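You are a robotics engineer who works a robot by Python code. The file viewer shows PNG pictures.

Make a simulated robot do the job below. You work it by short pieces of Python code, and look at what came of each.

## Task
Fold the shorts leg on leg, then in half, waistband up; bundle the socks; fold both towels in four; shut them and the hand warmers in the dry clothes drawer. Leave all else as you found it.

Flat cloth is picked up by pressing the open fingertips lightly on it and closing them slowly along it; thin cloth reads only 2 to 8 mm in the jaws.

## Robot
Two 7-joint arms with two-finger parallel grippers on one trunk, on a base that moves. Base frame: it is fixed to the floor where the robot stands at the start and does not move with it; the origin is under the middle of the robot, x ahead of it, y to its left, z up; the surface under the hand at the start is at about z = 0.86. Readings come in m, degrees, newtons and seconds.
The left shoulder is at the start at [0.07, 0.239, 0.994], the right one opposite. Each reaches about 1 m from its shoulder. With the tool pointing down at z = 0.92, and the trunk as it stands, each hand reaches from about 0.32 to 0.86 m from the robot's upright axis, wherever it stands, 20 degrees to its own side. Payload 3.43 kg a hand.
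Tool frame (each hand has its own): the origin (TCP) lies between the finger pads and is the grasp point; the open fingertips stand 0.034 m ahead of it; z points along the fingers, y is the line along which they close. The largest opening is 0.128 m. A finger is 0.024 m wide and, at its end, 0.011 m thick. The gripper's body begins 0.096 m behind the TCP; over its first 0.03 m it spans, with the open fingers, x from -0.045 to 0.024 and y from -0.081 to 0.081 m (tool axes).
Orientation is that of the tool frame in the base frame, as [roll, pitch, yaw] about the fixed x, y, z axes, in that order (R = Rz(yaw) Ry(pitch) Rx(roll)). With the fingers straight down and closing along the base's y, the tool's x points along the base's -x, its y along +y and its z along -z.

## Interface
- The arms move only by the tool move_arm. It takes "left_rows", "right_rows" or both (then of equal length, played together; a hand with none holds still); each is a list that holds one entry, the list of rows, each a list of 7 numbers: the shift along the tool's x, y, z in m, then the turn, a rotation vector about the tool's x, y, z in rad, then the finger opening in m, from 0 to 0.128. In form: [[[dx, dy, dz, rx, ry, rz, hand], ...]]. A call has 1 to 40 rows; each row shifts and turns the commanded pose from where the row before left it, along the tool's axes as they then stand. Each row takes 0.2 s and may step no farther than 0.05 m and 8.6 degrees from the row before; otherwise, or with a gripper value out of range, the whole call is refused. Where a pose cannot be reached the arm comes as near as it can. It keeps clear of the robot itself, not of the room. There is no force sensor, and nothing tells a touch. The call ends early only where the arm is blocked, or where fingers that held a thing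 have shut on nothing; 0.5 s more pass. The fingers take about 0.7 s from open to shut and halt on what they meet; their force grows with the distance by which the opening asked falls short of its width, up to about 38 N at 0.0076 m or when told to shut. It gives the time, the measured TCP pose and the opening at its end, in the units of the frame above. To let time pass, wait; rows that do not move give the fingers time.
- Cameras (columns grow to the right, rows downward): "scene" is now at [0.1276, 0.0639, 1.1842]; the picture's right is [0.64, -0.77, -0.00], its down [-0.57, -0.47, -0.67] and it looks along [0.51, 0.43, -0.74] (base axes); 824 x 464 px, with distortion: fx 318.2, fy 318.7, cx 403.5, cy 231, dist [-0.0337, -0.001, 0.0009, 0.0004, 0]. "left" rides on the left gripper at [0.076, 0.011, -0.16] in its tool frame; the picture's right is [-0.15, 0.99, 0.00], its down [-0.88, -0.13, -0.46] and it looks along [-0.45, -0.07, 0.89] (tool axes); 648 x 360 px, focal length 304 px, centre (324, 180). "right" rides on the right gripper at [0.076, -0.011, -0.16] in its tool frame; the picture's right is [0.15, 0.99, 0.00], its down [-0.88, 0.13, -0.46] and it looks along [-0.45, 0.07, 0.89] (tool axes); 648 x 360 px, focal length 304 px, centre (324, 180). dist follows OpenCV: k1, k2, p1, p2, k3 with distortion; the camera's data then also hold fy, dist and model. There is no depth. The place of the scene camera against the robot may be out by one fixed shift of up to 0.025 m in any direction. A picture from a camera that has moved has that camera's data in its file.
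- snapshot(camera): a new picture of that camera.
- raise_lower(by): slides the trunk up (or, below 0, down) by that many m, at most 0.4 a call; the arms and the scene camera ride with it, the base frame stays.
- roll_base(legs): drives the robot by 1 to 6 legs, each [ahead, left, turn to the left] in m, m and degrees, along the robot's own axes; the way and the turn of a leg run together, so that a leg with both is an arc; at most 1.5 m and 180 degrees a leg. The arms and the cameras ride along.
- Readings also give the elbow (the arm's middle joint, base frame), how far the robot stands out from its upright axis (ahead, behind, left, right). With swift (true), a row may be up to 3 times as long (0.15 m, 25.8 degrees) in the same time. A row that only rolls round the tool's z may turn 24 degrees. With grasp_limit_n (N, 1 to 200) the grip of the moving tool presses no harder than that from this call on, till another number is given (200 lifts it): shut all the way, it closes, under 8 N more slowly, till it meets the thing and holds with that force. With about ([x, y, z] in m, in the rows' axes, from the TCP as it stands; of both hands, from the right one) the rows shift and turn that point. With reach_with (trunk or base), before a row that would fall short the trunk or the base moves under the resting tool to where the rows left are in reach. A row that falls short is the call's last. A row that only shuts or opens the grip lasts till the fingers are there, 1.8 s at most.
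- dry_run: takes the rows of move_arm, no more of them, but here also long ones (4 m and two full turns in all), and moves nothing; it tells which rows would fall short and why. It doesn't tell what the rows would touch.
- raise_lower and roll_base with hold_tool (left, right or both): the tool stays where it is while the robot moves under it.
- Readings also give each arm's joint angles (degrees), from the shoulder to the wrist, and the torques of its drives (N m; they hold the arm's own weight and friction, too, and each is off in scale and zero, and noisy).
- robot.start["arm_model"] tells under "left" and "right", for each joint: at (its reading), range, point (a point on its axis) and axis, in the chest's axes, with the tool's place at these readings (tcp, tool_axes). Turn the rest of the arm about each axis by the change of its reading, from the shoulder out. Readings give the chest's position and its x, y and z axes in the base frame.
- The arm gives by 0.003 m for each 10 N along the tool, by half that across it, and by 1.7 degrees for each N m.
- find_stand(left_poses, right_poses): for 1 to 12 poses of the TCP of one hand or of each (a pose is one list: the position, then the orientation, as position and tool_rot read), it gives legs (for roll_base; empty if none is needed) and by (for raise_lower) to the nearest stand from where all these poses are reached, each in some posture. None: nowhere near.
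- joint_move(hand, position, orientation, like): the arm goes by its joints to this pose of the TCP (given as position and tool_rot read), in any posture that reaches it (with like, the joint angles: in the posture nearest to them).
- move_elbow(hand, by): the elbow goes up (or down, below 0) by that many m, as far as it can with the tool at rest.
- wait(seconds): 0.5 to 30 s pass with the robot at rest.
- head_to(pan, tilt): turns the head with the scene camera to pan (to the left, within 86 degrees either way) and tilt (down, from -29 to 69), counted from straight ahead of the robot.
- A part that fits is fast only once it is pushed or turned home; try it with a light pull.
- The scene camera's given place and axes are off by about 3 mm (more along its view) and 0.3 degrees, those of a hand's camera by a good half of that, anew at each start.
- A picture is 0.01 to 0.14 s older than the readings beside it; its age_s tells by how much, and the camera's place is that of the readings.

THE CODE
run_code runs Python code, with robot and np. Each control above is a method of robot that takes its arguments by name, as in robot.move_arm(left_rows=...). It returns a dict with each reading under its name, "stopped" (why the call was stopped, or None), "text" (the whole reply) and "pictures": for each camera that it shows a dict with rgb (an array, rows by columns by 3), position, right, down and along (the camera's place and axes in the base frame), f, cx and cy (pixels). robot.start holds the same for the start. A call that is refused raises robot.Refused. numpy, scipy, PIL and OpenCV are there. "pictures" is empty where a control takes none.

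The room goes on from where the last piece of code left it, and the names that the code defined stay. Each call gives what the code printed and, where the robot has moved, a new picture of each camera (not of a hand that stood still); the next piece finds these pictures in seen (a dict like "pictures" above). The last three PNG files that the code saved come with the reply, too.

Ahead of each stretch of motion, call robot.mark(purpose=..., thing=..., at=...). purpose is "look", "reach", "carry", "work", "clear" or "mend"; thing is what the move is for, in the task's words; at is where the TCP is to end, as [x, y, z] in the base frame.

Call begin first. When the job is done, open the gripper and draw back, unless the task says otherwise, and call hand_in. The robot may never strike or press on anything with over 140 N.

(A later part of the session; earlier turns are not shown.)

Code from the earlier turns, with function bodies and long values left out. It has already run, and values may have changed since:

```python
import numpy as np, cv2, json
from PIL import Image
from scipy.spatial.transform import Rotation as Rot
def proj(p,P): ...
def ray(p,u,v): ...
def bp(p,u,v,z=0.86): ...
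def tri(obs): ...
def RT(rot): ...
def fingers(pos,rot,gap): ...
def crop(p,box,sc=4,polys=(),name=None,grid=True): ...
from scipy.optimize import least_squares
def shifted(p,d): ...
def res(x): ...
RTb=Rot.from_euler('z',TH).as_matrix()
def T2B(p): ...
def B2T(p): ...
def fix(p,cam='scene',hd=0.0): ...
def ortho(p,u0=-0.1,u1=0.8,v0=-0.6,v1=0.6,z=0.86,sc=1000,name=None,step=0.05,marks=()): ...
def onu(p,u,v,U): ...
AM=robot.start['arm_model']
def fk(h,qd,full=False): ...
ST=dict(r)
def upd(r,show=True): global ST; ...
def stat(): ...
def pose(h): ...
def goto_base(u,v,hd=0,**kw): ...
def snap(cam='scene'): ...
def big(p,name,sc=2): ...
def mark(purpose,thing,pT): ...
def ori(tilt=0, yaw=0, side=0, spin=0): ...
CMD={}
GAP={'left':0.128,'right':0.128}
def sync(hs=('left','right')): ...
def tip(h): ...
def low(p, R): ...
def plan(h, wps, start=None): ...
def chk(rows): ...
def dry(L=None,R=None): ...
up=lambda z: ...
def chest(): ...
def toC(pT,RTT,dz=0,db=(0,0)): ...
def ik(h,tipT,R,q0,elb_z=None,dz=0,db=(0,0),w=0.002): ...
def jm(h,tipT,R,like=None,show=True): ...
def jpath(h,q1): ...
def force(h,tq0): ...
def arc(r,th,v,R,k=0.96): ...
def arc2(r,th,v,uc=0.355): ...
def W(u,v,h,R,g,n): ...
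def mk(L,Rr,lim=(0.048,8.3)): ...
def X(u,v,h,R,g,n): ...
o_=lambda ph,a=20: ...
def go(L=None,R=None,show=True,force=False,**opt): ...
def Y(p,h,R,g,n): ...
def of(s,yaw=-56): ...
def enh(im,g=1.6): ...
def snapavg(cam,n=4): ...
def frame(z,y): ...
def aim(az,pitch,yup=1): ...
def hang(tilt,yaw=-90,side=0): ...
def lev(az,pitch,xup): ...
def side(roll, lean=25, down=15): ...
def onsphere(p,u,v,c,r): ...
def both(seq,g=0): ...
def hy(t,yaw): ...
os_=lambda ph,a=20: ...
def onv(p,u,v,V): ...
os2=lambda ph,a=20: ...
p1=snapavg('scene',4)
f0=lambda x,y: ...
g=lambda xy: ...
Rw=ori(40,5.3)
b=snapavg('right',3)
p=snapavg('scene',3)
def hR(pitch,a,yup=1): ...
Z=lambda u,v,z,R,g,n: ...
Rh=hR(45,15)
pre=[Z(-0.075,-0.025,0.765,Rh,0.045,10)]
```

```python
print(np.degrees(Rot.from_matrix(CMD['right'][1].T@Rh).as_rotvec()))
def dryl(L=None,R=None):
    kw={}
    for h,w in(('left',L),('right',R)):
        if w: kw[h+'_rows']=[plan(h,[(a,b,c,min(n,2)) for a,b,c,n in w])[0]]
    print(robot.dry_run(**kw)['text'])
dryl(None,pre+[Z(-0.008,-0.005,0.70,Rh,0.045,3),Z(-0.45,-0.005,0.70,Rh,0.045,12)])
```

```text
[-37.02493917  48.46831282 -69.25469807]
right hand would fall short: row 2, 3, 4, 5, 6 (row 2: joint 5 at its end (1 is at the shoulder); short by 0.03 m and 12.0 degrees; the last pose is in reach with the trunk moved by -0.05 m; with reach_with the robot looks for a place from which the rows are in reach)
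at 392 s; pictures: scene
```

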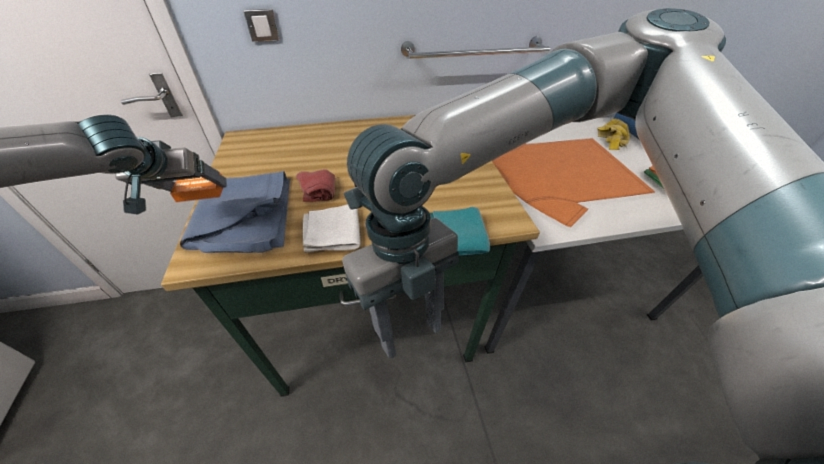

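```python
print(AM['right']['range'],AM['left']['range'])
q0=ST['right_joint angles']
for nm,P,R in [('pre',[-0.075,-0.025,0.765],hR(45,15)),('grip',[-0.008,-0.005,0.70],hR(45,15)),('pulled',[-0.42,-0.005,0.70],hR(45,15)),('pre60',[-0.06,-0.025,0.775],hR(55,0)),('grip55',[-0.008,-0.005,0.70],hR(55,0)),('pulled55',[-0.42,-0.005,0.70],hR(55,0)),('teal',[-0.008,-0.24,0.862],aim(0,18)),('tealdown',[-0.13,-0.24,0.71],aim(0,50))]:
    for ez in (None,):
        for qs in ([60,40,-90,90,-60,50,0],[60,40,-90,90,60,-50,-120],[30,20,-40,90,0,30,0]):
            print(nm,ik('right',P,R,qs,ez))
```

```text
[[-66.0, 170.0], [-23.0, 147.0], [-147.0, 147.0], [2.0, 144.0], [-164.0, 164.0], [-115.0, 115.0], [-172.0, 172.0]] [[-66.0, 170.0], [-23.0, 147.0], [-147.0, 147.0], [2.0, 144.0], [-164.0, 164.0], [-115.0, 115.0], [-172.0, 172.0]]
pre (array([  92.,    4., -145.,  119., -162.,   70.,   58.]), np.float64(0.0184), array([-0.13, -0.24,  1.23]))
pre (array([  67.,   27., -118.,  121.,    2.,  -73., -155.]), np.float64(0.0), array([-0.21, -0.4 ,  1.08]))
pre (array([ -7., -21.,  -6., 121.,  -3., -71.,  78.]), np.float64(0.0), array([-0.58, -0.07,  0.84]))
grip (array([  86.,    2., -145.,  100., -162.,   57.,   52.]), np.float64(0.0167), array([-0.14, -0.23,  1.18]))
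grip (array([  65.,   22., -117.,  102.,    2.,  -60., -154.]), np.float64(0.0), array([-0.2 , -0.37,  1.06]))
grip (array([ -0., -21.,  -3., 102.,  -2., -59.,  78.]), np.float64(0.0), array([-0.53, -0.07,  0.84]))
pulled (array([ -64.,  -21.,  -13.,  130., -162.,   29., -130.]), np.float64(0.0011), array([-0.9 , -0.07,  1.04]))
pulled (array([  30.,   15., -134.,  130.,  -35., -113., -154.]), np.float64(0.0), array([-0.37, -0.32,  0.87]))
pulled (array([-23.,  27., -71., 130., 129.,  68., -20.]), np.float64(0.0), array([-0.71, -0.4 ,  0.88]))
pre60 (array([  70.,   20., -109.,  115., -153.,   85.,   18.]), np.float64(0.0), array([-0.18, -0.35,  1.09]))
pre60 (array([  79.,   16., -120.,  115.,   30.,  -80., -152.]), np.float64(0.0), array([-0.15, -0.32,  1.15]))
pre60 (array([  2., -21., -16., 115., -26., -86.,  95.]), np.float64(0.0), array([-0.52, -0.07,  0.85]))
grip55 (array([  66.,   15., -111.,   97., -155.,   73.,   14.]), np.float64(0.0), array([-0.18, -0.31,  1.06]))
grip55 (array([  73.,   12., -122.,   97.,   28.,  -69., -156.]), np.float64(0.0), array([-0.16, -0.29,  1.1 ]))
grip55 (array([  6., -21., -13.,  97., -25., -72.,  99.]), np.float64(0.0), array([-0.49, -0.07,  0.85]))
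pulled55 (array([  56.,  -15., -145.,  130., -151.,  113.,   73.]), np.float64(0.0157), array([-0.24, -0.1 ,  0.99]))
pulled55 (array([  17.,   18., -111.,  129.,  -26., -113., -170.]), np.float64(0.0158), array([-0.45, -0.33,  0.84]))
pulled55 (array([-31.,  11., -61., 130., 130.,  82., -39.]), np.float64(0.0), array([-0.77, -0.28,  0.87]))
teal (array([  -2.,  -21.,   20.,  125., -162.,   51., -127.]), np.float64(0.0), array([-0.55, -0.09,  0.84]))
teal (array([  62.,   50., -112.,  125.,  -27.,  -80., -159.]), np.float64(0.0), array([-0.31, -0.54,  1.09]))
teal (array([ -4., -14.,  13., 125.,  13., -49.,  64.]), np.float64(0.0), array([-0.56, -0.13,  0.83]))
tealdown (array([ -10.,  -21.,   28.,  124., -162.,   72., -129.]), np.float64(0.0191), array([-0.6 , -0.09,  0.84]))
tealdown (array([  61.,   49., -120.,  125.,   -2.,  -73., -161.]), np.float64(0.0), array([-0.31, -0.53,  1.08]))
tealdown (array([-10., -19.,  18., 125.,   2., -73.,  63.]), np.float64(0.0), array([-0.6 , -0.1 ,  0.84]))
at 392 s; pictures: none, as the robot has not moved
```

```python
def track(h,pts,q0,dz=0,db=(0,0),wm=0.02):
    rg=np.array(AM[h]['range'],float);mid=rg.mean(1);half=(rg[:,1]-rg[:,0])/2;q=np.array(q0,float);out=[]
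    for P,R in pts:
        p_,Rc=toC(np.array(P)-R[:,2]*0.034,R,dz,db);qp=q.copy()
        def f(q):
            pos,Rt,pp,ax=fk(h,q,True)
            return list((pos-p_)*300)+list(Rot.from_matrix(Rc.T@Rt).as_rotvec()*100)+list((q-qp)*0.001)+list(((q-mid)/half)**4*0.2)
        o=least_squares(f,np.clip(q,rg[:,0]+3,rg[:,1]-3),bounds=(rg[:,0]+2,rg[:,1]-2));q=o.x
        pos,Rt,pp,ax=fk(h,q,True);c,A=chest()
        out.append((q.round(0).astype(int).tolist(),round(float(np.linalg.norm(pos-p_)),4),B2T(A@pp[3]+c+[0,0,dz]+RTb@np.array([db[0],db[1],0])).round(2).tolist()))
    return out
for pitch,a_ in[(45,15),(35,15),(35,30),(25,25),(45,35)]:
    R=hR(pitch,a_,-1);print(pitch,a_)
    for o in track('right',[([u,-0.005,0.70],R) for u in(-0.008,-0.15,-0.3,-0.38,-0.45)],[50,35,-100,100,-10,-55,25]): print('   ',o)
```

```text
45 15
    ([46, 27, -90, 102, 1, -60, 0], 0.0, [-0.28, -0.39, 0.97])
    ([26, 29, -82, 119, -13, -73, -7], 0.0, [-0.39, -0.41, 0.89])
    ([-1, 28, -74, 129, -33, -75, -18], 0.0, [-0.56, -0.4, 0.85])
    ([-15, 28, -73, 130, -45, -71, -20], 0.0, [-0.66, -0.4, 0.86])
    ([-22, 29, -77, 129, -56, -70, -15], 0.0, [-0.71, -0.41, 0.88])
35 15
    ([40, 26, -89, 101, -16, -60, 3], 0.0, [-0.31, -0.39, 0.94])
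    ([19, 29, -80, 116, -30, -68, -6], 0.0, [-0.43, -0.41, 0.87])
    ([-5, 29, -76, 124, -49, -68, -12], 0.0, [-0.59, -0.41, 0.85])
    ([-16, 29, -76, 124, -60, -66, -10], 0.0, [-0.66, -0.41, 0.87])
    ([-22, 29, -81, 122, -71, -68, -5], 0.0, [-0.71, -0.41, 0.88])
35 30
    ([41, 33, -90, 98, -20, -36, 9], 0.0, [-0.31, -0.43, 0.96])
    ([23, 37, -83, 115, -29, -46, 1], 0.0, [-0.42, -0.46, 0.91])
    ([2, 38, -80, 124, -46, -51, -2], 0.0, [-0.55, -0.47, 0.89])
    ([-9, 39, -80, 125, -58, -51, -1], 0.0, [-0.62, -0.47, 0.89])
    ([-17, 39, -83, 124, -69, -53, 3], 0.0, [-0.66, -0.47, 0.9])
25 25
    ([36, 30, -89, 97, -37, -44, 14], 0.0, [-0.33, -0.41, 0.93])
    ([18, 34, -82, 111, -47, -51, 5], 0.0, [-0.45, -0.44, 0.89])
    ([-2, 35, -80, 118, -64, -55, 3], 0.0, [-0.57, -0.45, 0.87])
    ([-12, 35, -81, 118, -75, -56, 5], 0.0, [-0.64, -0.45, 0.88])
    ([-18, 35, -84, 116, -85, -59, 9], 0.0, [-0.68, -0.45, 0.89])
45 35
    ([48, 34, -94, 97, -1, -28, 4], 0.0, [-0.29, -0.44, 0.99])
    ([29, 40, -84, 116, -11, -40, -2], 0.0, [-0.39, -0.48, 0.94])
    ([7, 42, -80, 127, -28, -47, -5], 0.0, [-0.51, -0.49, 0.91])
    ([-5, 42, -79, 129, -39, -47, -6], 0.0, [-0.59, -0.49, 0.9])
    ([-14, 42, -81, 129, -52, -47, -2], 0.0, [-0.64, -0.49, 0.91])
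at 392 s; pictures: none, as the robot has not moved
```

```python
Rh=hR(40,25,-1)
Ppre=np.array([-0.008,-0.005,0.70])-Rh[:,2]*0.11
qt=track('right',[(Ppre,Rh)],[40,33,-88,110,-15,-50,5])[0];print(Ppre,qt)
def jpath(h,qa,qb,n=8):
    c,A=chest()
    for s in np.linspace(0,1,n+1):
        q=np.array(qa)*(1-s)+np.array(qb)*s;pos,Rt,pp,ax=fk(h,q,True)
        print(round(s,2),'tip',B2T(A@(pos+Rt[:,2]*0.034)+c).round(3),'wrist',B2T(A@pp[5]+c).round(2),'elb',B2T(A@pp[3]+c).round(2))
jpath('right',ST['right_joint angles'],qt[0])
```

```text
[-0.08436992 -0.05148801  0.76408198] ([36, 41, -82, 121, -7, -54, -5], 0.0, [-0.36, -0.49, 0.97])
0.0 tip [-0.282 -0.058  0.991] wrist [-0.24 -0.04  1.26] elb [-0.16 -0.37  1.31]
0.12 tip [-0.348  0.013  0.992] wrist [-0.22 -0.05  1.22] elb [-0.16 -0.38  1.26]
0.25 tip [-0.376  0.083  1.026] wrist [-0.21 -0.06  1.18] elb [-0.17 -0.4   1.2 ]
0.38 tip [-0.353  0.138  1.067] wrist [-0.21 -0.08  1.14] elb [-0.19 -0.41  1.15]
0.5 tip [-0.286  0.167  1.088] wrist [-0.21 -0.09  1.1 ] elb [-0.21 -0.43  1.1 ]
0.62 tip [-0.197  0.163  1.066] wrist [-0.21 -0.11  1.06] elb [-0.24 -0.44  1.06]
0.75 tip [-0.114  0.123  0.996] wrist [-0.22 -0.12  1.01] elb [-0.27 -0.46  1.02]
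0.88 tip [-0.069  0.049  0.888] wrist [-0.24 -0.14  0.96] elb [-0.31 -0.47  0.99]
1.0 tip [-0.08  -0.05   0.765] wrist [-0.27 -0.16  0.92] elb [-0.36 -0.49  0.97]
at 392 s; pictures: none, as the robot has not moved
```

```python
Ppre=np.array([-0.008,-0.005,0.70])-Rh[:,2]*0.12
qt=track('right',[(Ppre,Rh)],[40,33,-88,110,-15,-50,5])[0]
mark('reach','dry clothes drawer',[-0.03,-0.02,0.72])
r=jm('right',Ppre,Rh,qt[0])
print(r['text'][:200])
b=snapavg('right',3);big(b,'h.png')
p=snapavg('scene',3);crop(p,(300,250,420,330),9,name='c.png')
```

```text
t 396.6 base [-0.627  0.013] hd -0.5 chest z 1.2438 head [-10.1, 44.9]
  left tcp [0.1612 0.3589 1.0072] tip [0.183  0.3588 0.9811] z [ 0.64 -0.   -0.77] y [0. 1. 0.] gap 0.0994 elb [-0.25  0.55  1.3 ] q [104, 48, -120, 93, 61, -44, 63]
  right tcp [-0.1146 -0.0694  0.7897] tip [-0.0909 -0.055   0.7699] z [ 0.7   0.42 -0.58] y [-0.64  0.01 -0.77] gap 0.0649 elb [-0.37 -0.49  0.97] q [34, 42, -80, 124, -7, -55, -7]
time_s: 396.6
left_position: [0.3394, 0.7181, 1.0072]
left_tool_rot: [180.0, 39.9, -158.4]
left_finger_gap: 0.0994
left_joint angles: [103.9, 47.5, -120.3, 92.9, 61.1, -44.3, 63.1]
left_joint torques:
at 397 s; pictures: scene, right, h.png, c.png
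```

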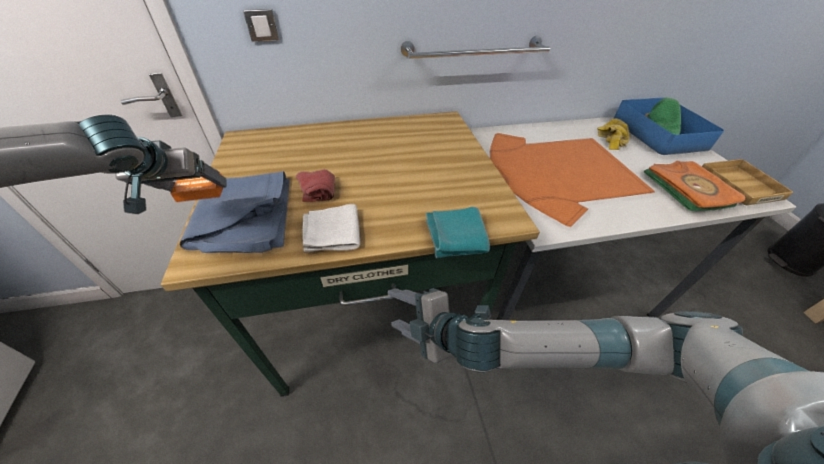

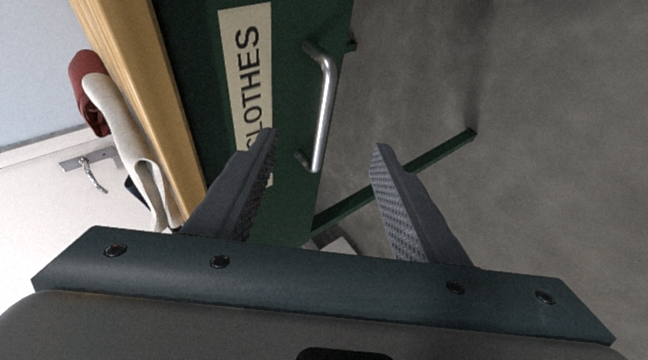

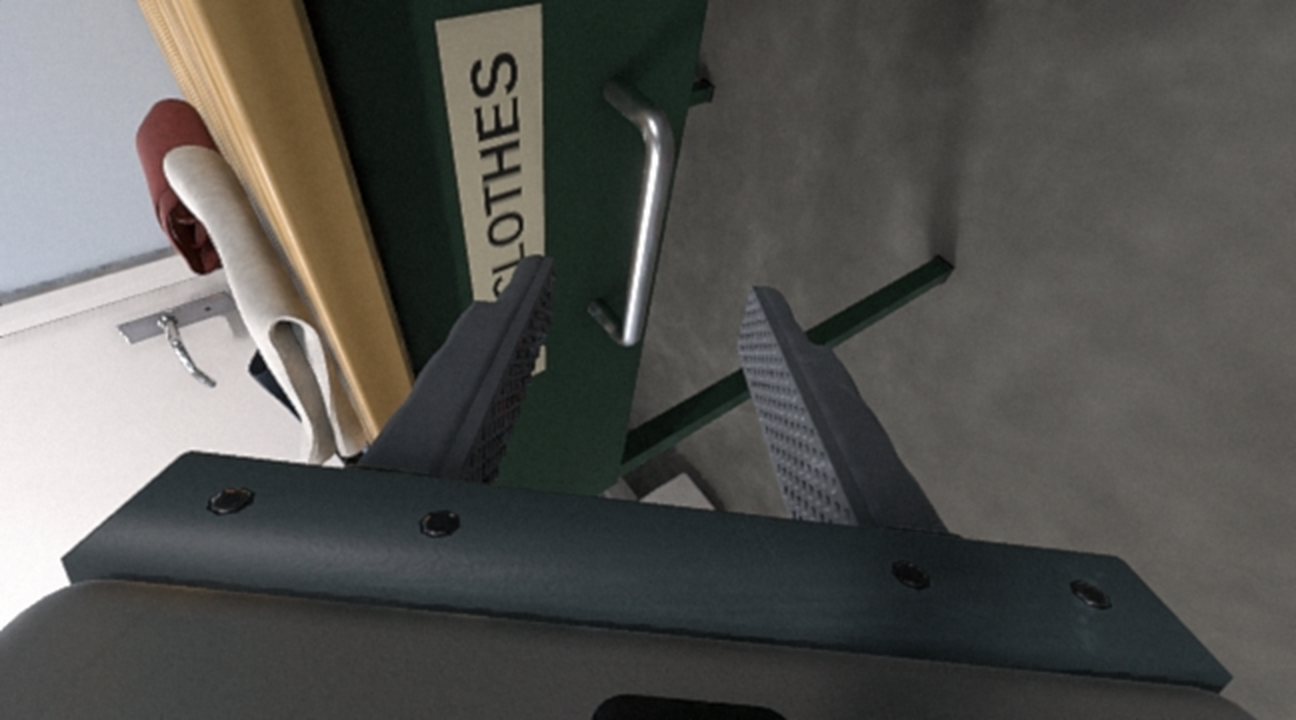

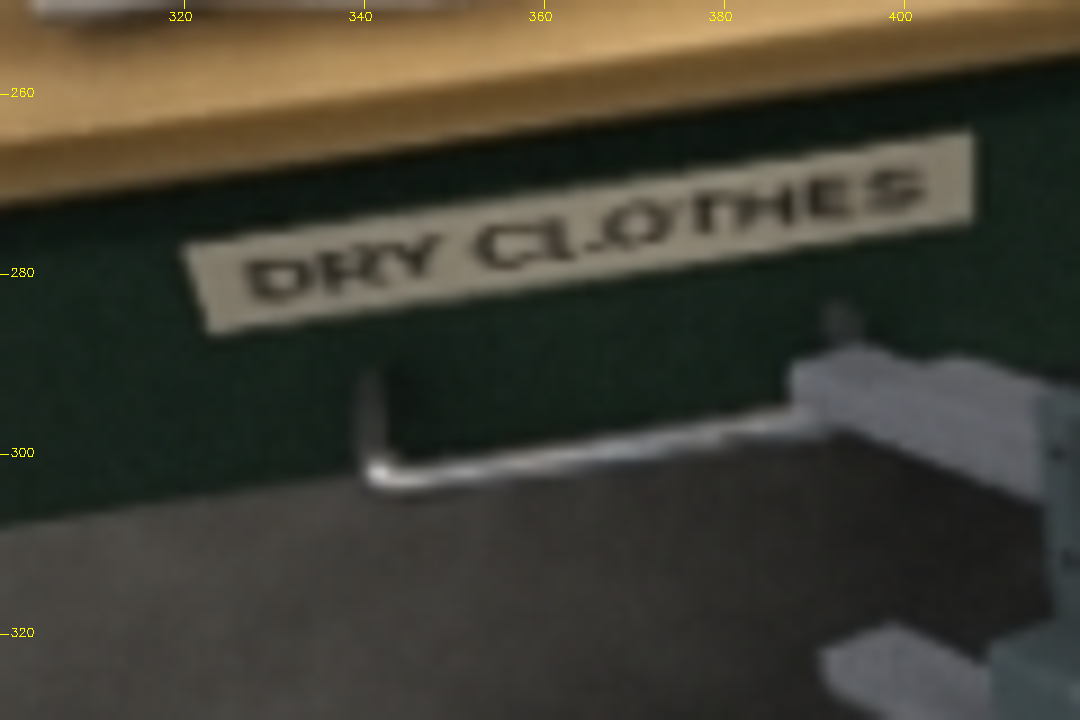

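```python
def tt(*a_):
    r_=tri(list(a_));return B2T(r_[0]).round(4),np.round(r_[1],1).tolist()
print('label tr',tt((p,407.3,263.8),(b,*g((435,21)))))
print('label br',tt((p,407.3,273.8),(b,*g((541,4)))))
print('corner',tt((p,341.5,302.2),(b,*g((628,339))),(p1,350,461.5)))
print('post l',tt((p,340.3,291),(b,*g((595,307))),(p1,348.5,441.5)))
print('post r',tt((p,392.5,284),(b,*g((614,92))),(p1,419.5,427.5)))
for U in(-0.025,-0.02,-0.015):
    print(U,[onu(b,*g(xy),U).round(4).tolist() for xy in[(658,170),(634,310)]],[onu(p,*xy,U).round(4).tolist() for xy in[(360,300.3),(380,297)]],[onu(p1,*xy,U).round(4).tolist() for xy in[(380,458),(400,454)]])
print('dia',np.linalg.norm(onu(b,*g((644,170)),-0.02)-onu(b,*g((672,172)),-0.02)))
```

```text
label tr (array([ 0.0117, -0.1099,  0.7934]), [[-0.8, 1.1], [-4.2, -4.4]])
label br (array([ 0.0096, -0.1103,  0.7546]), [[-0.6, 1.0], [-3.3, -3.5]])
corner (array([-0.0205,  0.0668,  0.7168]), [[-0.2, 0.7], [-2.6, -2.8], [-0.4, 1.7]])
post l (array([0.0119, 0.0679, 0.7193]), [[-0.1, 1.0], [-3.0, -3.1], [-0.8, 1.6]])
post r (array([ 0.0117, -0.0706,  0.7183]), [[-0.5, 0.5], [-3.2, -5.2], [-0.7, 1.7]])
-0.025 [[-0.025, -0.0481, 0.7143], [-0.025, 0.043, 0.715]] [[-0.025, 0.0184, 0.7226], [-0.025, -0.0335, 0.7236]] [[-0.025, 0.0099, 0.7345], [-0.025, -0.0269, 0.7332]]
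-0.02 [[-0.02, -0.0435, 0.7097], [-0.02, 0.0503, 0.7104]] [[-0.02, 0.0187, 0.7149], [-0.02, -0.0338, 0.716]] [[-0.02, 0.0108, 0.7044], [-0.02, -0.0276, 0.703]]
-0.015 [[-0.015, -0.0388, 0.7052], [-0.015, 0.0577, 0.7059]] [[-0.015, 0.019, 0.7073], [-0.015, -0.034, 0.7084]] [[-0.015, 0.0118, 0.6743], [-0.015, -0.0282, 0.6728]]
dia 0.018358477808828745
at 397 s; pictures: none, as the robot has not moved
```

```python
bar=np.array([-0.021,-0.005,0.711]);zi=np.array([np.cos(np.radians(40)),0,-np.sin(np.radians(40))])
G=bar+zi*0.014
GAP['right']=0.065
go(None,[(G-Rh[:,2]*0.035,Rh,0.034,3),(G,Rh,0.028,3),(G,Rh,0.014,1),(G,Rh,0.0,1),(G,Rh,0.0,1)])
b=snapavg('right',2);big(b,'h.png')
dryl(None,[(G+[-0.1*i,0,0],Rh,0,2) for i in(1,2,3,4,4.5)])
```

```text
t 398.8 base [-0.627  0.013] hd -0.5 chest z 1.2438 head [-10.1, 44.9]
  left tcp [0.1612 0.3593 1.0071] tip [0.183  0.3593 0.981 ] z [ 0.64 -0.   -0.77] y [0. 1. 0.] gap 0.0994 elb [-0.25  0.55  1.3 ] q [104, 48, -120, 93, 61, -44, 63]
  right tcp [-0.0336 -0.0191  0.7234] tip [-0.01   -0.0049  0.7035] z [ 0.69  0.42 -0.59] y [-0.64 -0.01 -0.77] gap 0.0117 elb [-0.33 -0.42  0.94] q [37, 31, -80, 102, -5, -45, -8]
  err right [0.3 0.3 1.6] 0.5 tq [20.0, 3.1, 3.9, 3.3, 0.2, 0.2, 0.1]
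every row is in reach
at 399 s; pictures: scene, right, h.png
```

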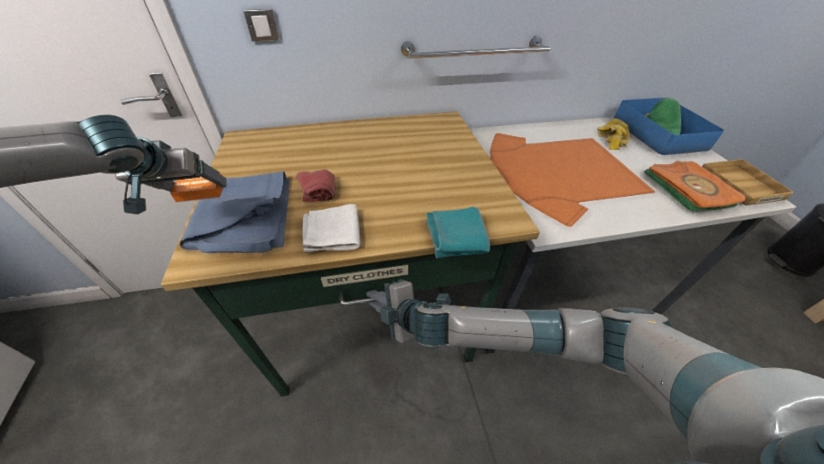

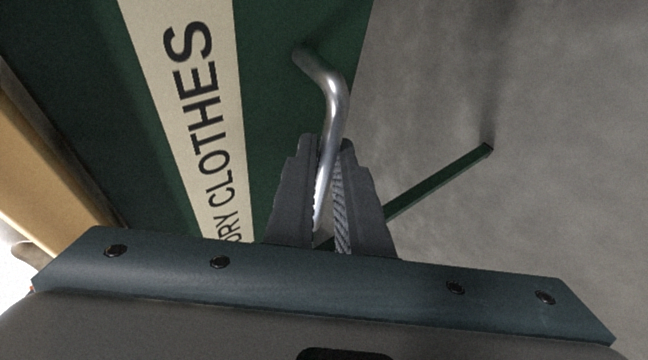

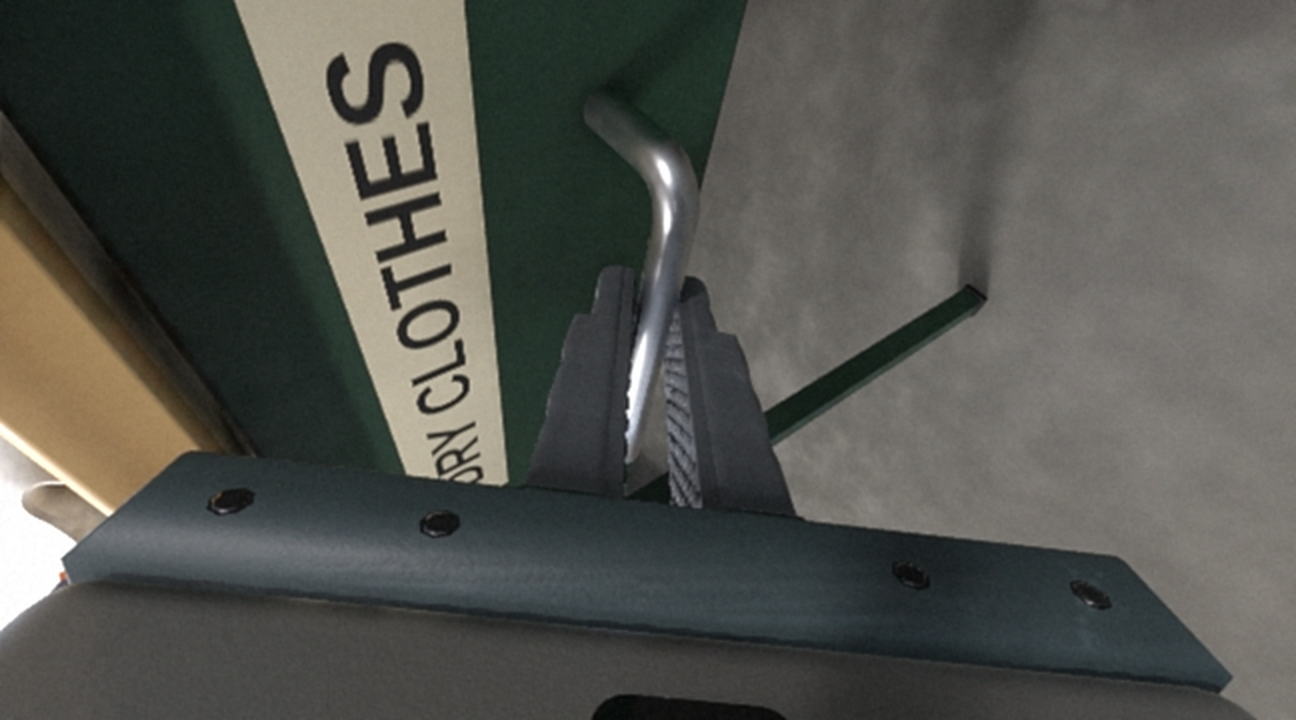

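```python
mark('work','dry clothes drawer',[-0.33,-0.02,0.723])
G=G+[0,0,0.001]
go(None,[(G+[-0.025,0,0],Rh,0,4)],show=False)
e=pose('right')[0]-CMD['right'][0]
print('gap',ST['right_finger_gap'],pose('right')[0])
if pose('right')[0][0]<-0.052 and ST['right_finger_gap']>0.008:
    go(None,[(G+[-0.06,0,0],Rh,0,2),(G+[-0.21,0,0],Rh,0,6),(G+[-0.24,0,0],Rh,0,2)])
p=snapavg('scene',3);big(p,'s.png')
```

```text
err right [5.5 0.2 0.6] 0.7 tq [13.3, 2.7, 1.9, 6.7, 0.7, 0.8, 0.2]
gap 0.0117 [-0.05333123 -0.01916507  0.7234    ]
t 402.5 base [-0.627  0.013] hd -0.5 chest z 1.2438 head [-10.1, 44.9]
  left tcp [0.1613 0.3593 1.007 ] tip [0.1831 0.3593 0.9809] z [ 0.64 -0.   -0.77] y [0. 1. 0.] gap 0.0994 elb [-0.25  0.55  1.3 ] q [104, 48, -120, 93, 61, -44, 63]
  right tcp [-0.269  -0.0199  0.7237] tip [-0.2452 -0.0058  0.704 ] z [ 0.7   0.41 -0.58] y [-0.64 -0.01 -0.77] gap 0.0117 elb [-0.48 -0.45  0.89] q [13, 36, -84, 125, -32, -62, -5]
  err right [ 4.8 -0.5  0.9] 0.8 tq [-1.2, 6.4, -0.9, 6.0, 1.5, 0.8, 0.3]
at 402 s; pictures: scene, right, s.png
```

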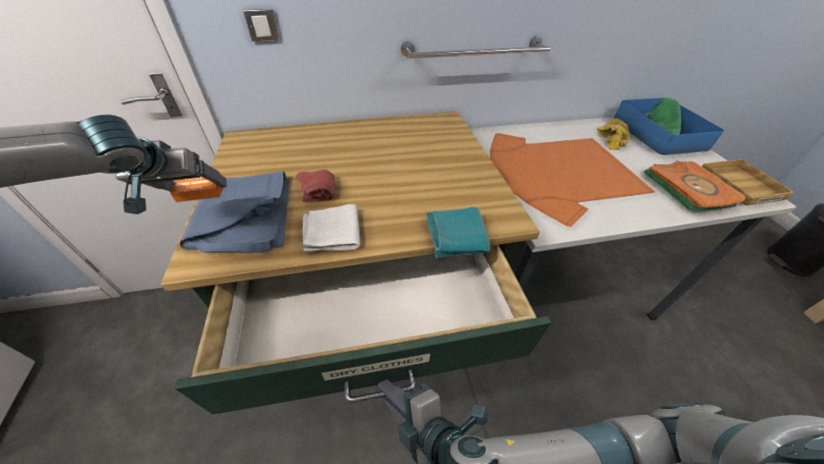

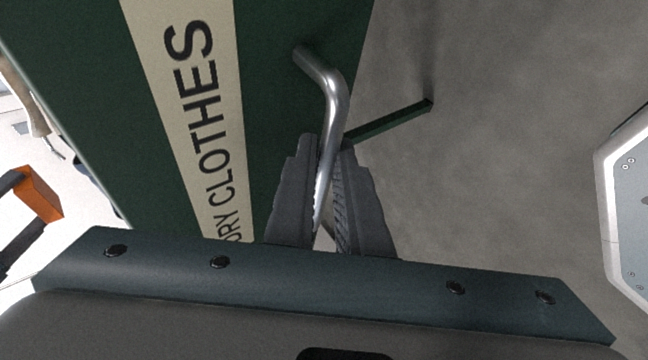

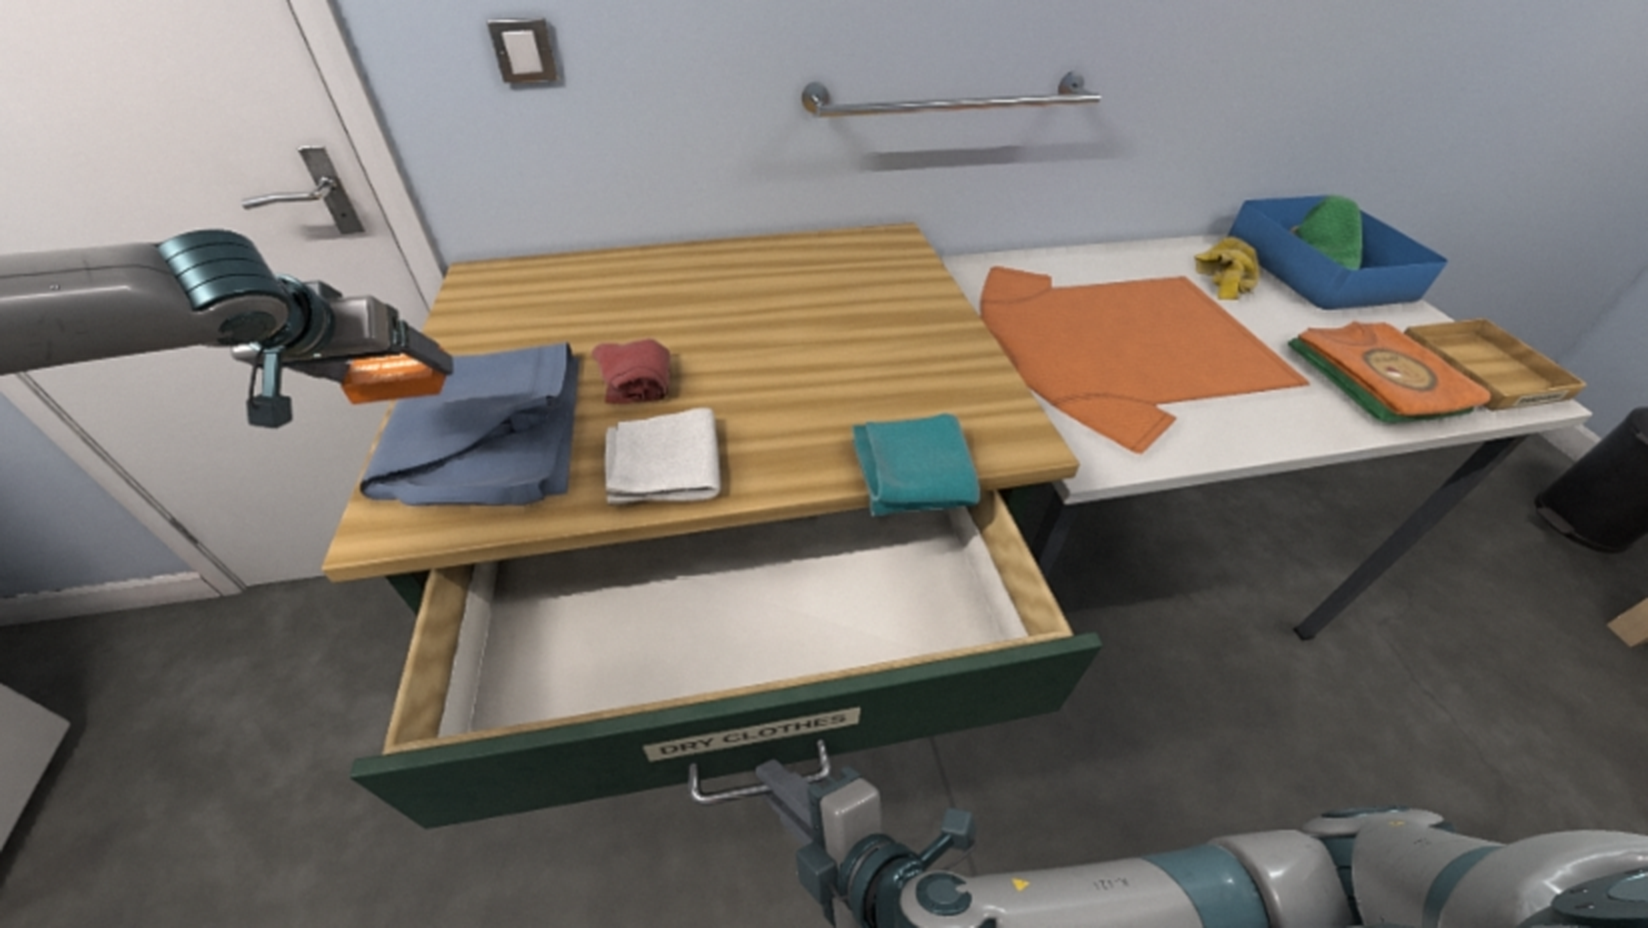

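```python
def pull(d,n):
    go(None,[(G+[-d,0,0],Rh,0,n)],show=False)
    out=G[0]-(pose('right')[0]+pose('right')[1][:,2]*0.034)[0]
    print('cmd',d,'out',round(out,4),'gap',ST['right_finger_gap'],np.round(ST['right_joint angles']));return d-out
for d,n in[(0.27,2),(0.295,2),(0.315,2)]:
    if pull(d,n)>0.0075: break
p=snapavg('scene',3);big(p,'s.png')
```

```text
err right [ 4.9 -0.7  0.9] 0.8 tq [-2.8, 7.4, -1.0, 5.3, 1.4, 0.6, 0.3]
cmd 0.27 out 0.2648 gap 0.0117 [ 11.  36. -86. 127. -36. -64.  -4.]
  err right [ 5.3 -0.8  1. ] 0.7 tq [-3.9, 7.6, -2.9, 5.4, 1.5, 0.9, 0.4]
cmd 0.295 out 0.2895 gap 0.0117 [  8.  36. -87. 128. -40. -64.  -4.]
  err right [ 4.8 -0.9  1. ] 0.8 tq [-4.9, 7.9, -2.3, 5.0, 1.5, 0.6, 0.3]
cmd 0.315 out 0.31 gap 0.0117 [  5.  36. -88. 128. -42. -65.  -4.]
at 405 s; pictures: scene, right, s.png
```

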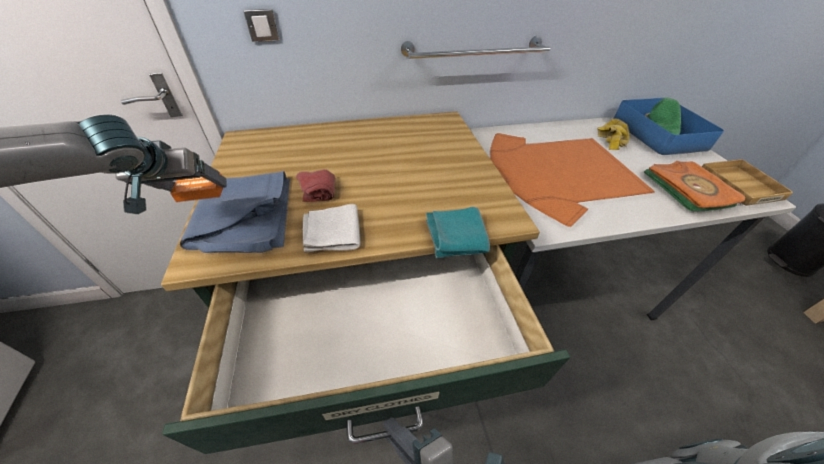

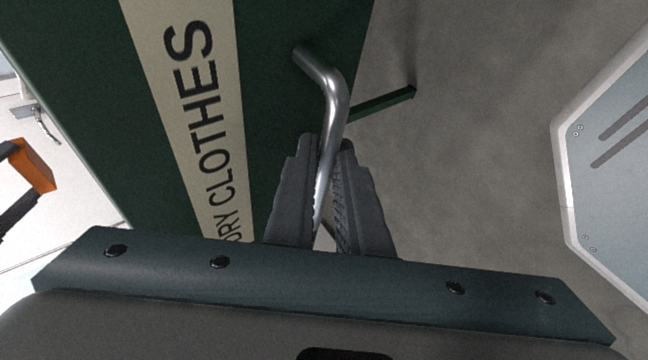

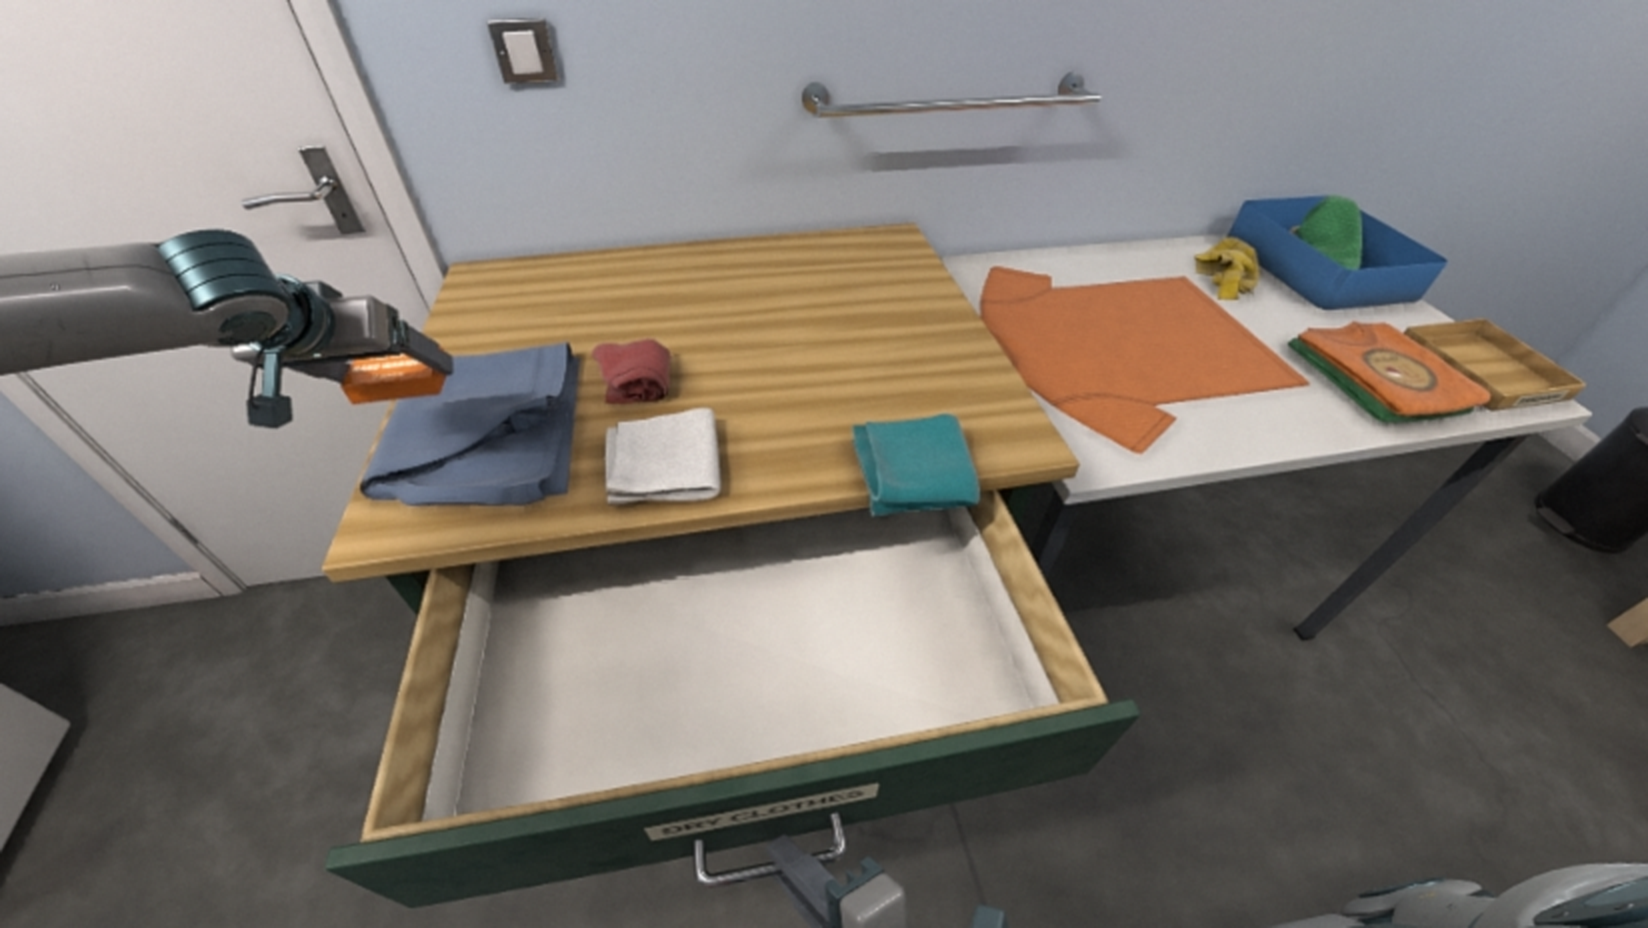

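```python
im=p['rgb'][235:320,200:530].astype(float);im=np.clip((im/255)**0.55*255,0,255).astype(np.uint8)
Image.fromarray(im).resize((330*4,85*4),Image.BICUBIC).save('c.png')
# side walls: top edge, liner top, floor
for nm,xy in dict(front_tl=(329,853),front_tr=(1138,713),front_bl=(414,908),front_br=(1088,770)).items(): print(nm,onu(p,*g(xy),0.013-0.31).round(3))
for z in (0.80,0.81,0.82):
    print(z,[B2T(bp(p,*g(xy),z)).round(3)[:2].tolist() for xy in[(373,832),(1100,700),(433,572),(995,495)]])
for nm,xy,V in[('lfloor',(456,810),0.335),('lfloor2',(497,565),0.335),('lliner',(422,818),0.335),('rfloor',(1035,700),-0.335),('rliner',(1058,700),-0.335)]: print(nm,onv(p,*g(xy),V).round(3))
```

```text
front_tl [-0.297  0.34   0.865]
front_tr [-0.297 -0.363  0.84 ]
front_bl [-0.297  0.359  0.668]
front_br [-0.297 -0.363  0.69 ]
0.8 [[-0.263, 0.345], [-0.264, -0.355], [0.025, 0.353], [0.022, -0.356]]
0.81 [[-0.267, 0.34], [-0.267, -0.35], [0.016, 0.347], [0.014, -0.351]]
0.82 [[-0.27, 0.334], [-0.271, -0.344], [0.008, 0.341], [0.006, -0.345]]
lfloor [-0.206  0.335  0.665]
lfloor2 [0.124 0.335 0.675]
lliner [-0.235  0.335  0.737]
rfloor [-0.213 -0.335  0.698]
rliner [-0.239 -0.335  0.754]
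at 405 s; pictures: c.png
```

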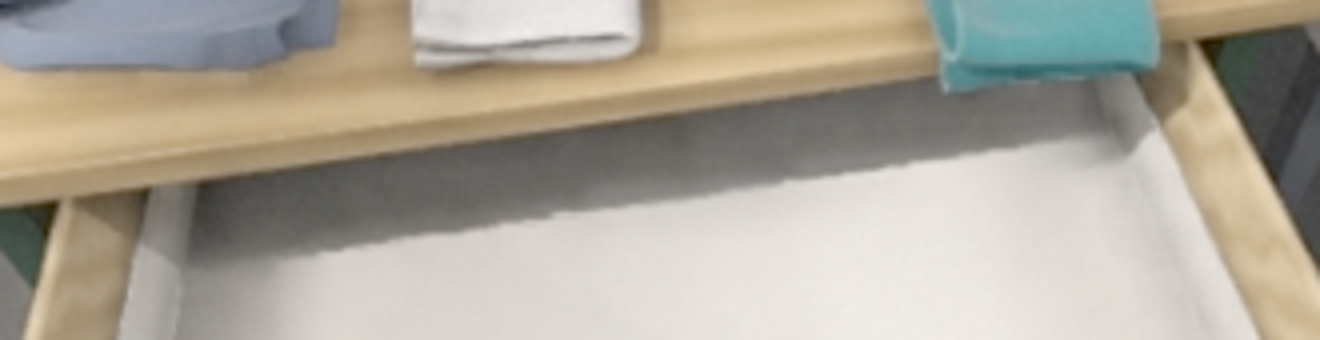

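```python
mark('work','dry clothes drawer',[-0.45,-0.02,0.723])
for d,n in[(0.34,2),(0.365,2),(0.385,2),(0.405,2),(0.425,2),(0.445,2)]:
    if pull(d,n)>0.0072: break
p=snapavg('scene',3);big(p,'s.png')
```

```text
err right [ 5. -1.  1.] 0.8 tq [-5.9, 6.8, -3.6, 4.6, 1.7, 1.0, 0.3]
cmd 0.34 out 0.3347 gap 0.0117 [  3.  37. -89. 129. -46. -66.  -3.]
  err right [ 5.4 -1.   1.1] 0.8 tq [-8.4, 7.0, -2.7, 5.0, 1.3, 0.9, 0.4]
cmd 0.365 out 0.3594 gap 0.0117 [  0.  37. -90. 129. -50. -66.  -2.]
  err right [ 5.4 -1.1  1.1] 0.8 tq [-8.1, 6.6, -3.4, 5.4, 1.6, 0.8, 0.2]
cmd 0.385 out 0.3794 gap 0.0117 [ -2.  37. -92. 129. -53. -67.  -2.]
  err right [14.9 -1.2  1.1] 0.9 tq [-21.8, 7.5, -9.7, 3.9, 3.8, 2.2, 0.4]
  RESYNC right time_s: 408.5
left_position: [0.3412, 0.7194, 1.0054]
left_tool_rot: [180.0, 39.7, -158.3]
left_finger_gap: 0.0991
left_joint angles: [104.0, 47.5, -120.3, 93.0, 61.2, -44.3, 63.1]
left_joint torques: [36.6, -2.24, 7.61, -1.23, -0.39, 0.49, -0.09]
left_elbow: [-0.115, 0.738, 1.303]
right_position: [
cmd 0.405 out 0.3898 gap 0.0117 [ -3.  37. -92. 128. -55. -67.  -1.]
at 408 s; pictures: scene, right, s.png
```

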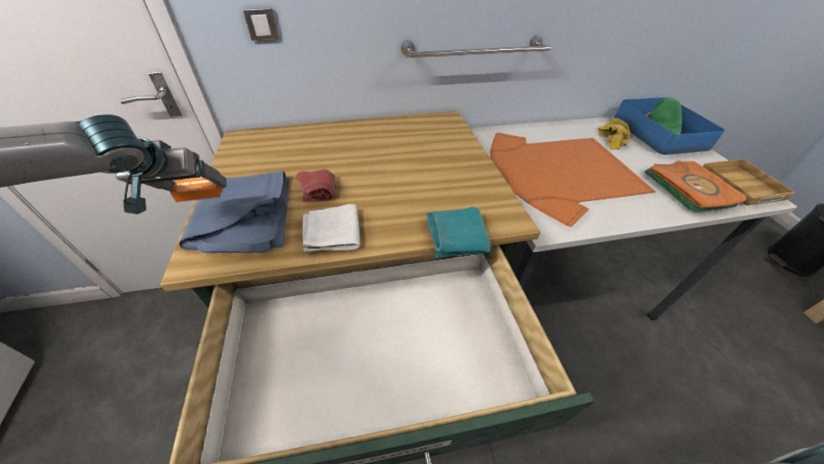

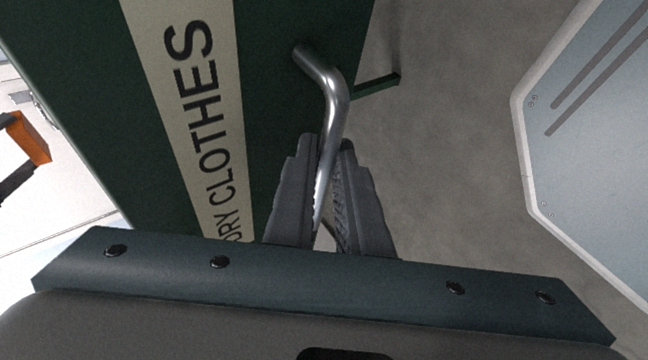

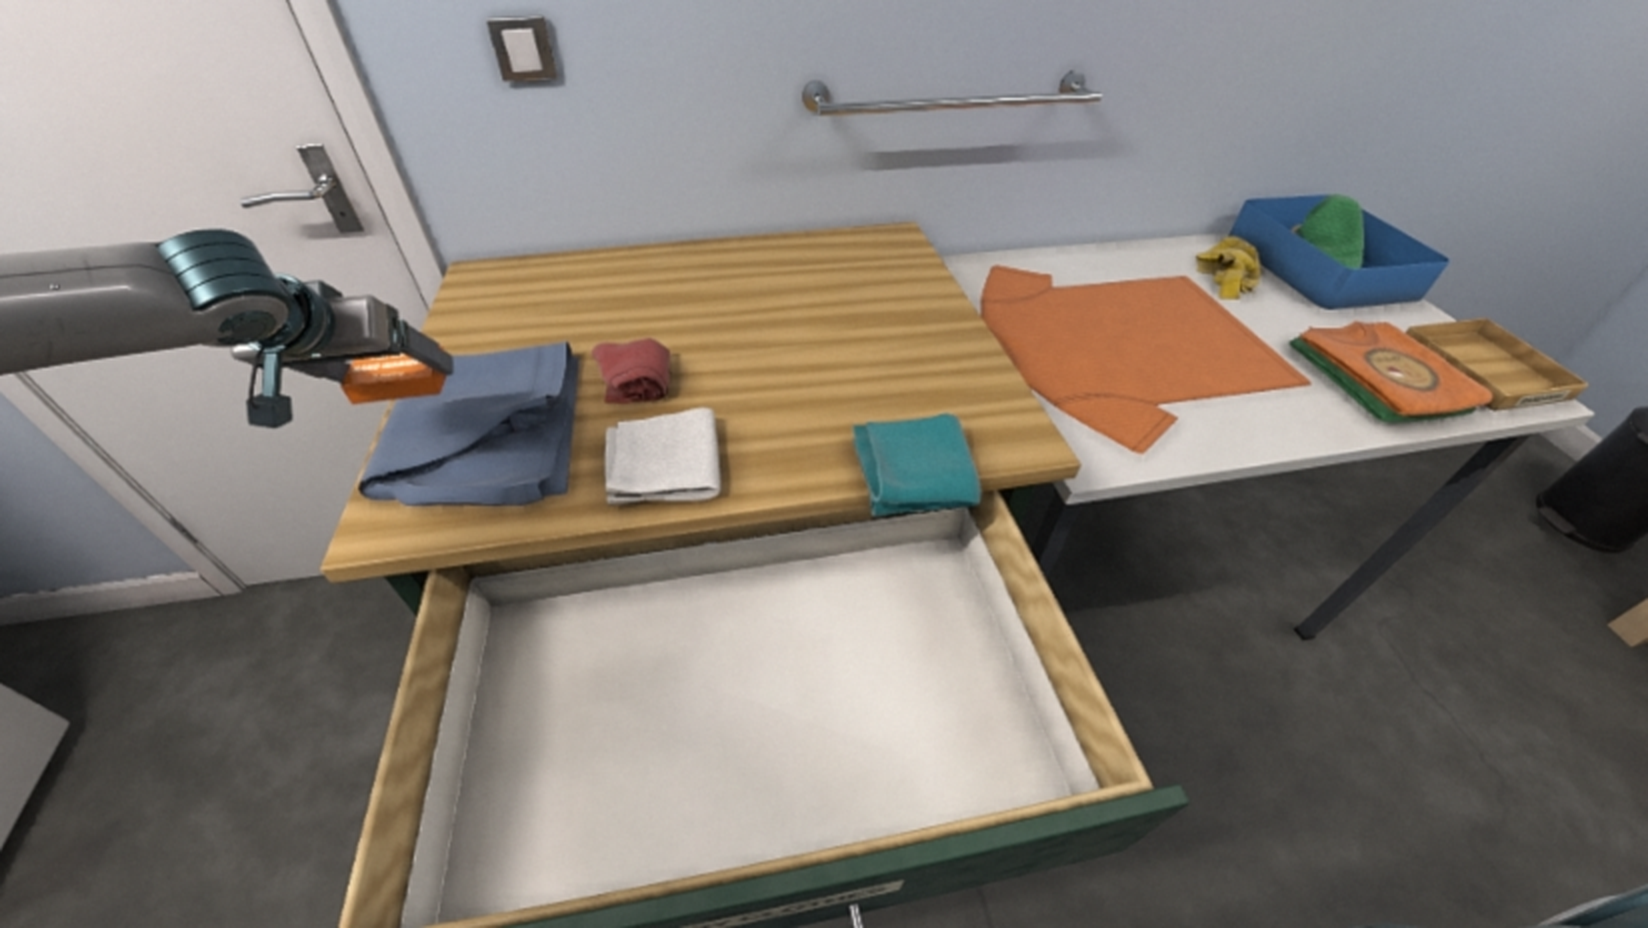

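```python
CMD['right']=(G+[-0.405,0,0]-Rh[:,2]*0.034,Rh)
pD=p
for z in (0.68,0.69):
    print(z,[B2T(bp(p,*g(xy),z)).round(3)[:2].tolist() for xy in[(492,604),(966,545),(440,915),(1070,785)]])
Go=G+[-0.39,0,0]
Rr=[(Go,Rh,0.0,1),(Go,Rh,0.03,2),Z(-0.426,-0.025,0.728,Rh,0.04,2),Z(-0.43,-0.10,0.80,aim(40,20,-1),0.05,3),Z(-0.40,-0.17,0.885,aim(38,8,-1),0.06,3),Z(-0.27,-0.22,0.91,aim(25,14,-1),0.06,4),Z(-0.09,-0.255,0.872,aim(10,20,-1),0.07,6)]
Rw=ori(40,0)
Ll=[Z(0.10,0.22,0.975,ori(40,-8),0,5),Z(-0.06,0.03,0.94,ori(40,-15),0,7),Z(-0.10,-0.04,0.85,ori(40,-8),0,4),Z(-0.05,-0.07,0.755,Rw,0,5)]
for o in track('right',[(w[0],w[1]) for w in Rr],ST['right_joint angles']): print(o)
for o in track('left',[(w[0],w[1]) for w in Ll],ST['left_joint angles']): print(o)
dry(Ll,Rr)
```

```text
0.68 [[0.053, 0.328], [0.034, -0.342], [-0.309, 0.326], [-0.304, -0.34]]
0.69 [[0.046, 0.324], [0.027, -0.337], [-0.311, 0.321], [-0.306, -0.336]]
([-10, 36, -83, 129, -53, -62, -6], 0.0, [-0.62, -0.46, 0.88])
([-12, 36, -80, 129, -53, -59, -8], 0.0, [-0.63, -0.45, 0.88])
([-16, 39, -81, 133, -57, -60, -8], 0.0, [-0.66, -0.47, 0.9])
([-15, 60, -84, 136, -86, -47, 1], 0.0, [-0.62, -0.58, 1.01])
([-14, 73, -85, 139, -107, -54, 24], 0.0, [-0.6, -0.63, 1.09])
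([35, 75, -118, 142, -80, -64, 22], 0.0211, [-0.49, -0.63, 1.12])
([38, 65, -89, 135, -35, -63, 7], 0.0, [-0.43, -0.6, 1.08])
([87, 46, -96, 112, 48, -65, 69], 0.0, [-0.24, 0.54, 1.22])
([84, 25, -102, 131, 36, -86, 97], 0.0, [-0.16, 0.4, 1.2])
([76, 10, -109, 123, 29, -95, 111], 0.0, [-0.14, 0.29, 1.13])
([60, 6, -102, 101, 18, -91, 103], 0.0, [-0.19, 0.26, 1.02])
{'left_rows': (22, np.float64(0.039), np.float64(1.8)), 'right_rows': (22, np.float64(0.042), np.float64(7.3))}
right hand would fall short: row 15, 16, 17 (row 15: joint 4 at its end (1 is at the shoulder); short by 0.039 m and 4.0 degrees; another posture of the arm reaches the last pose; with reach_with the robot looks for a place from which the rows are in reach)
at 408 s; pictures: scene
```

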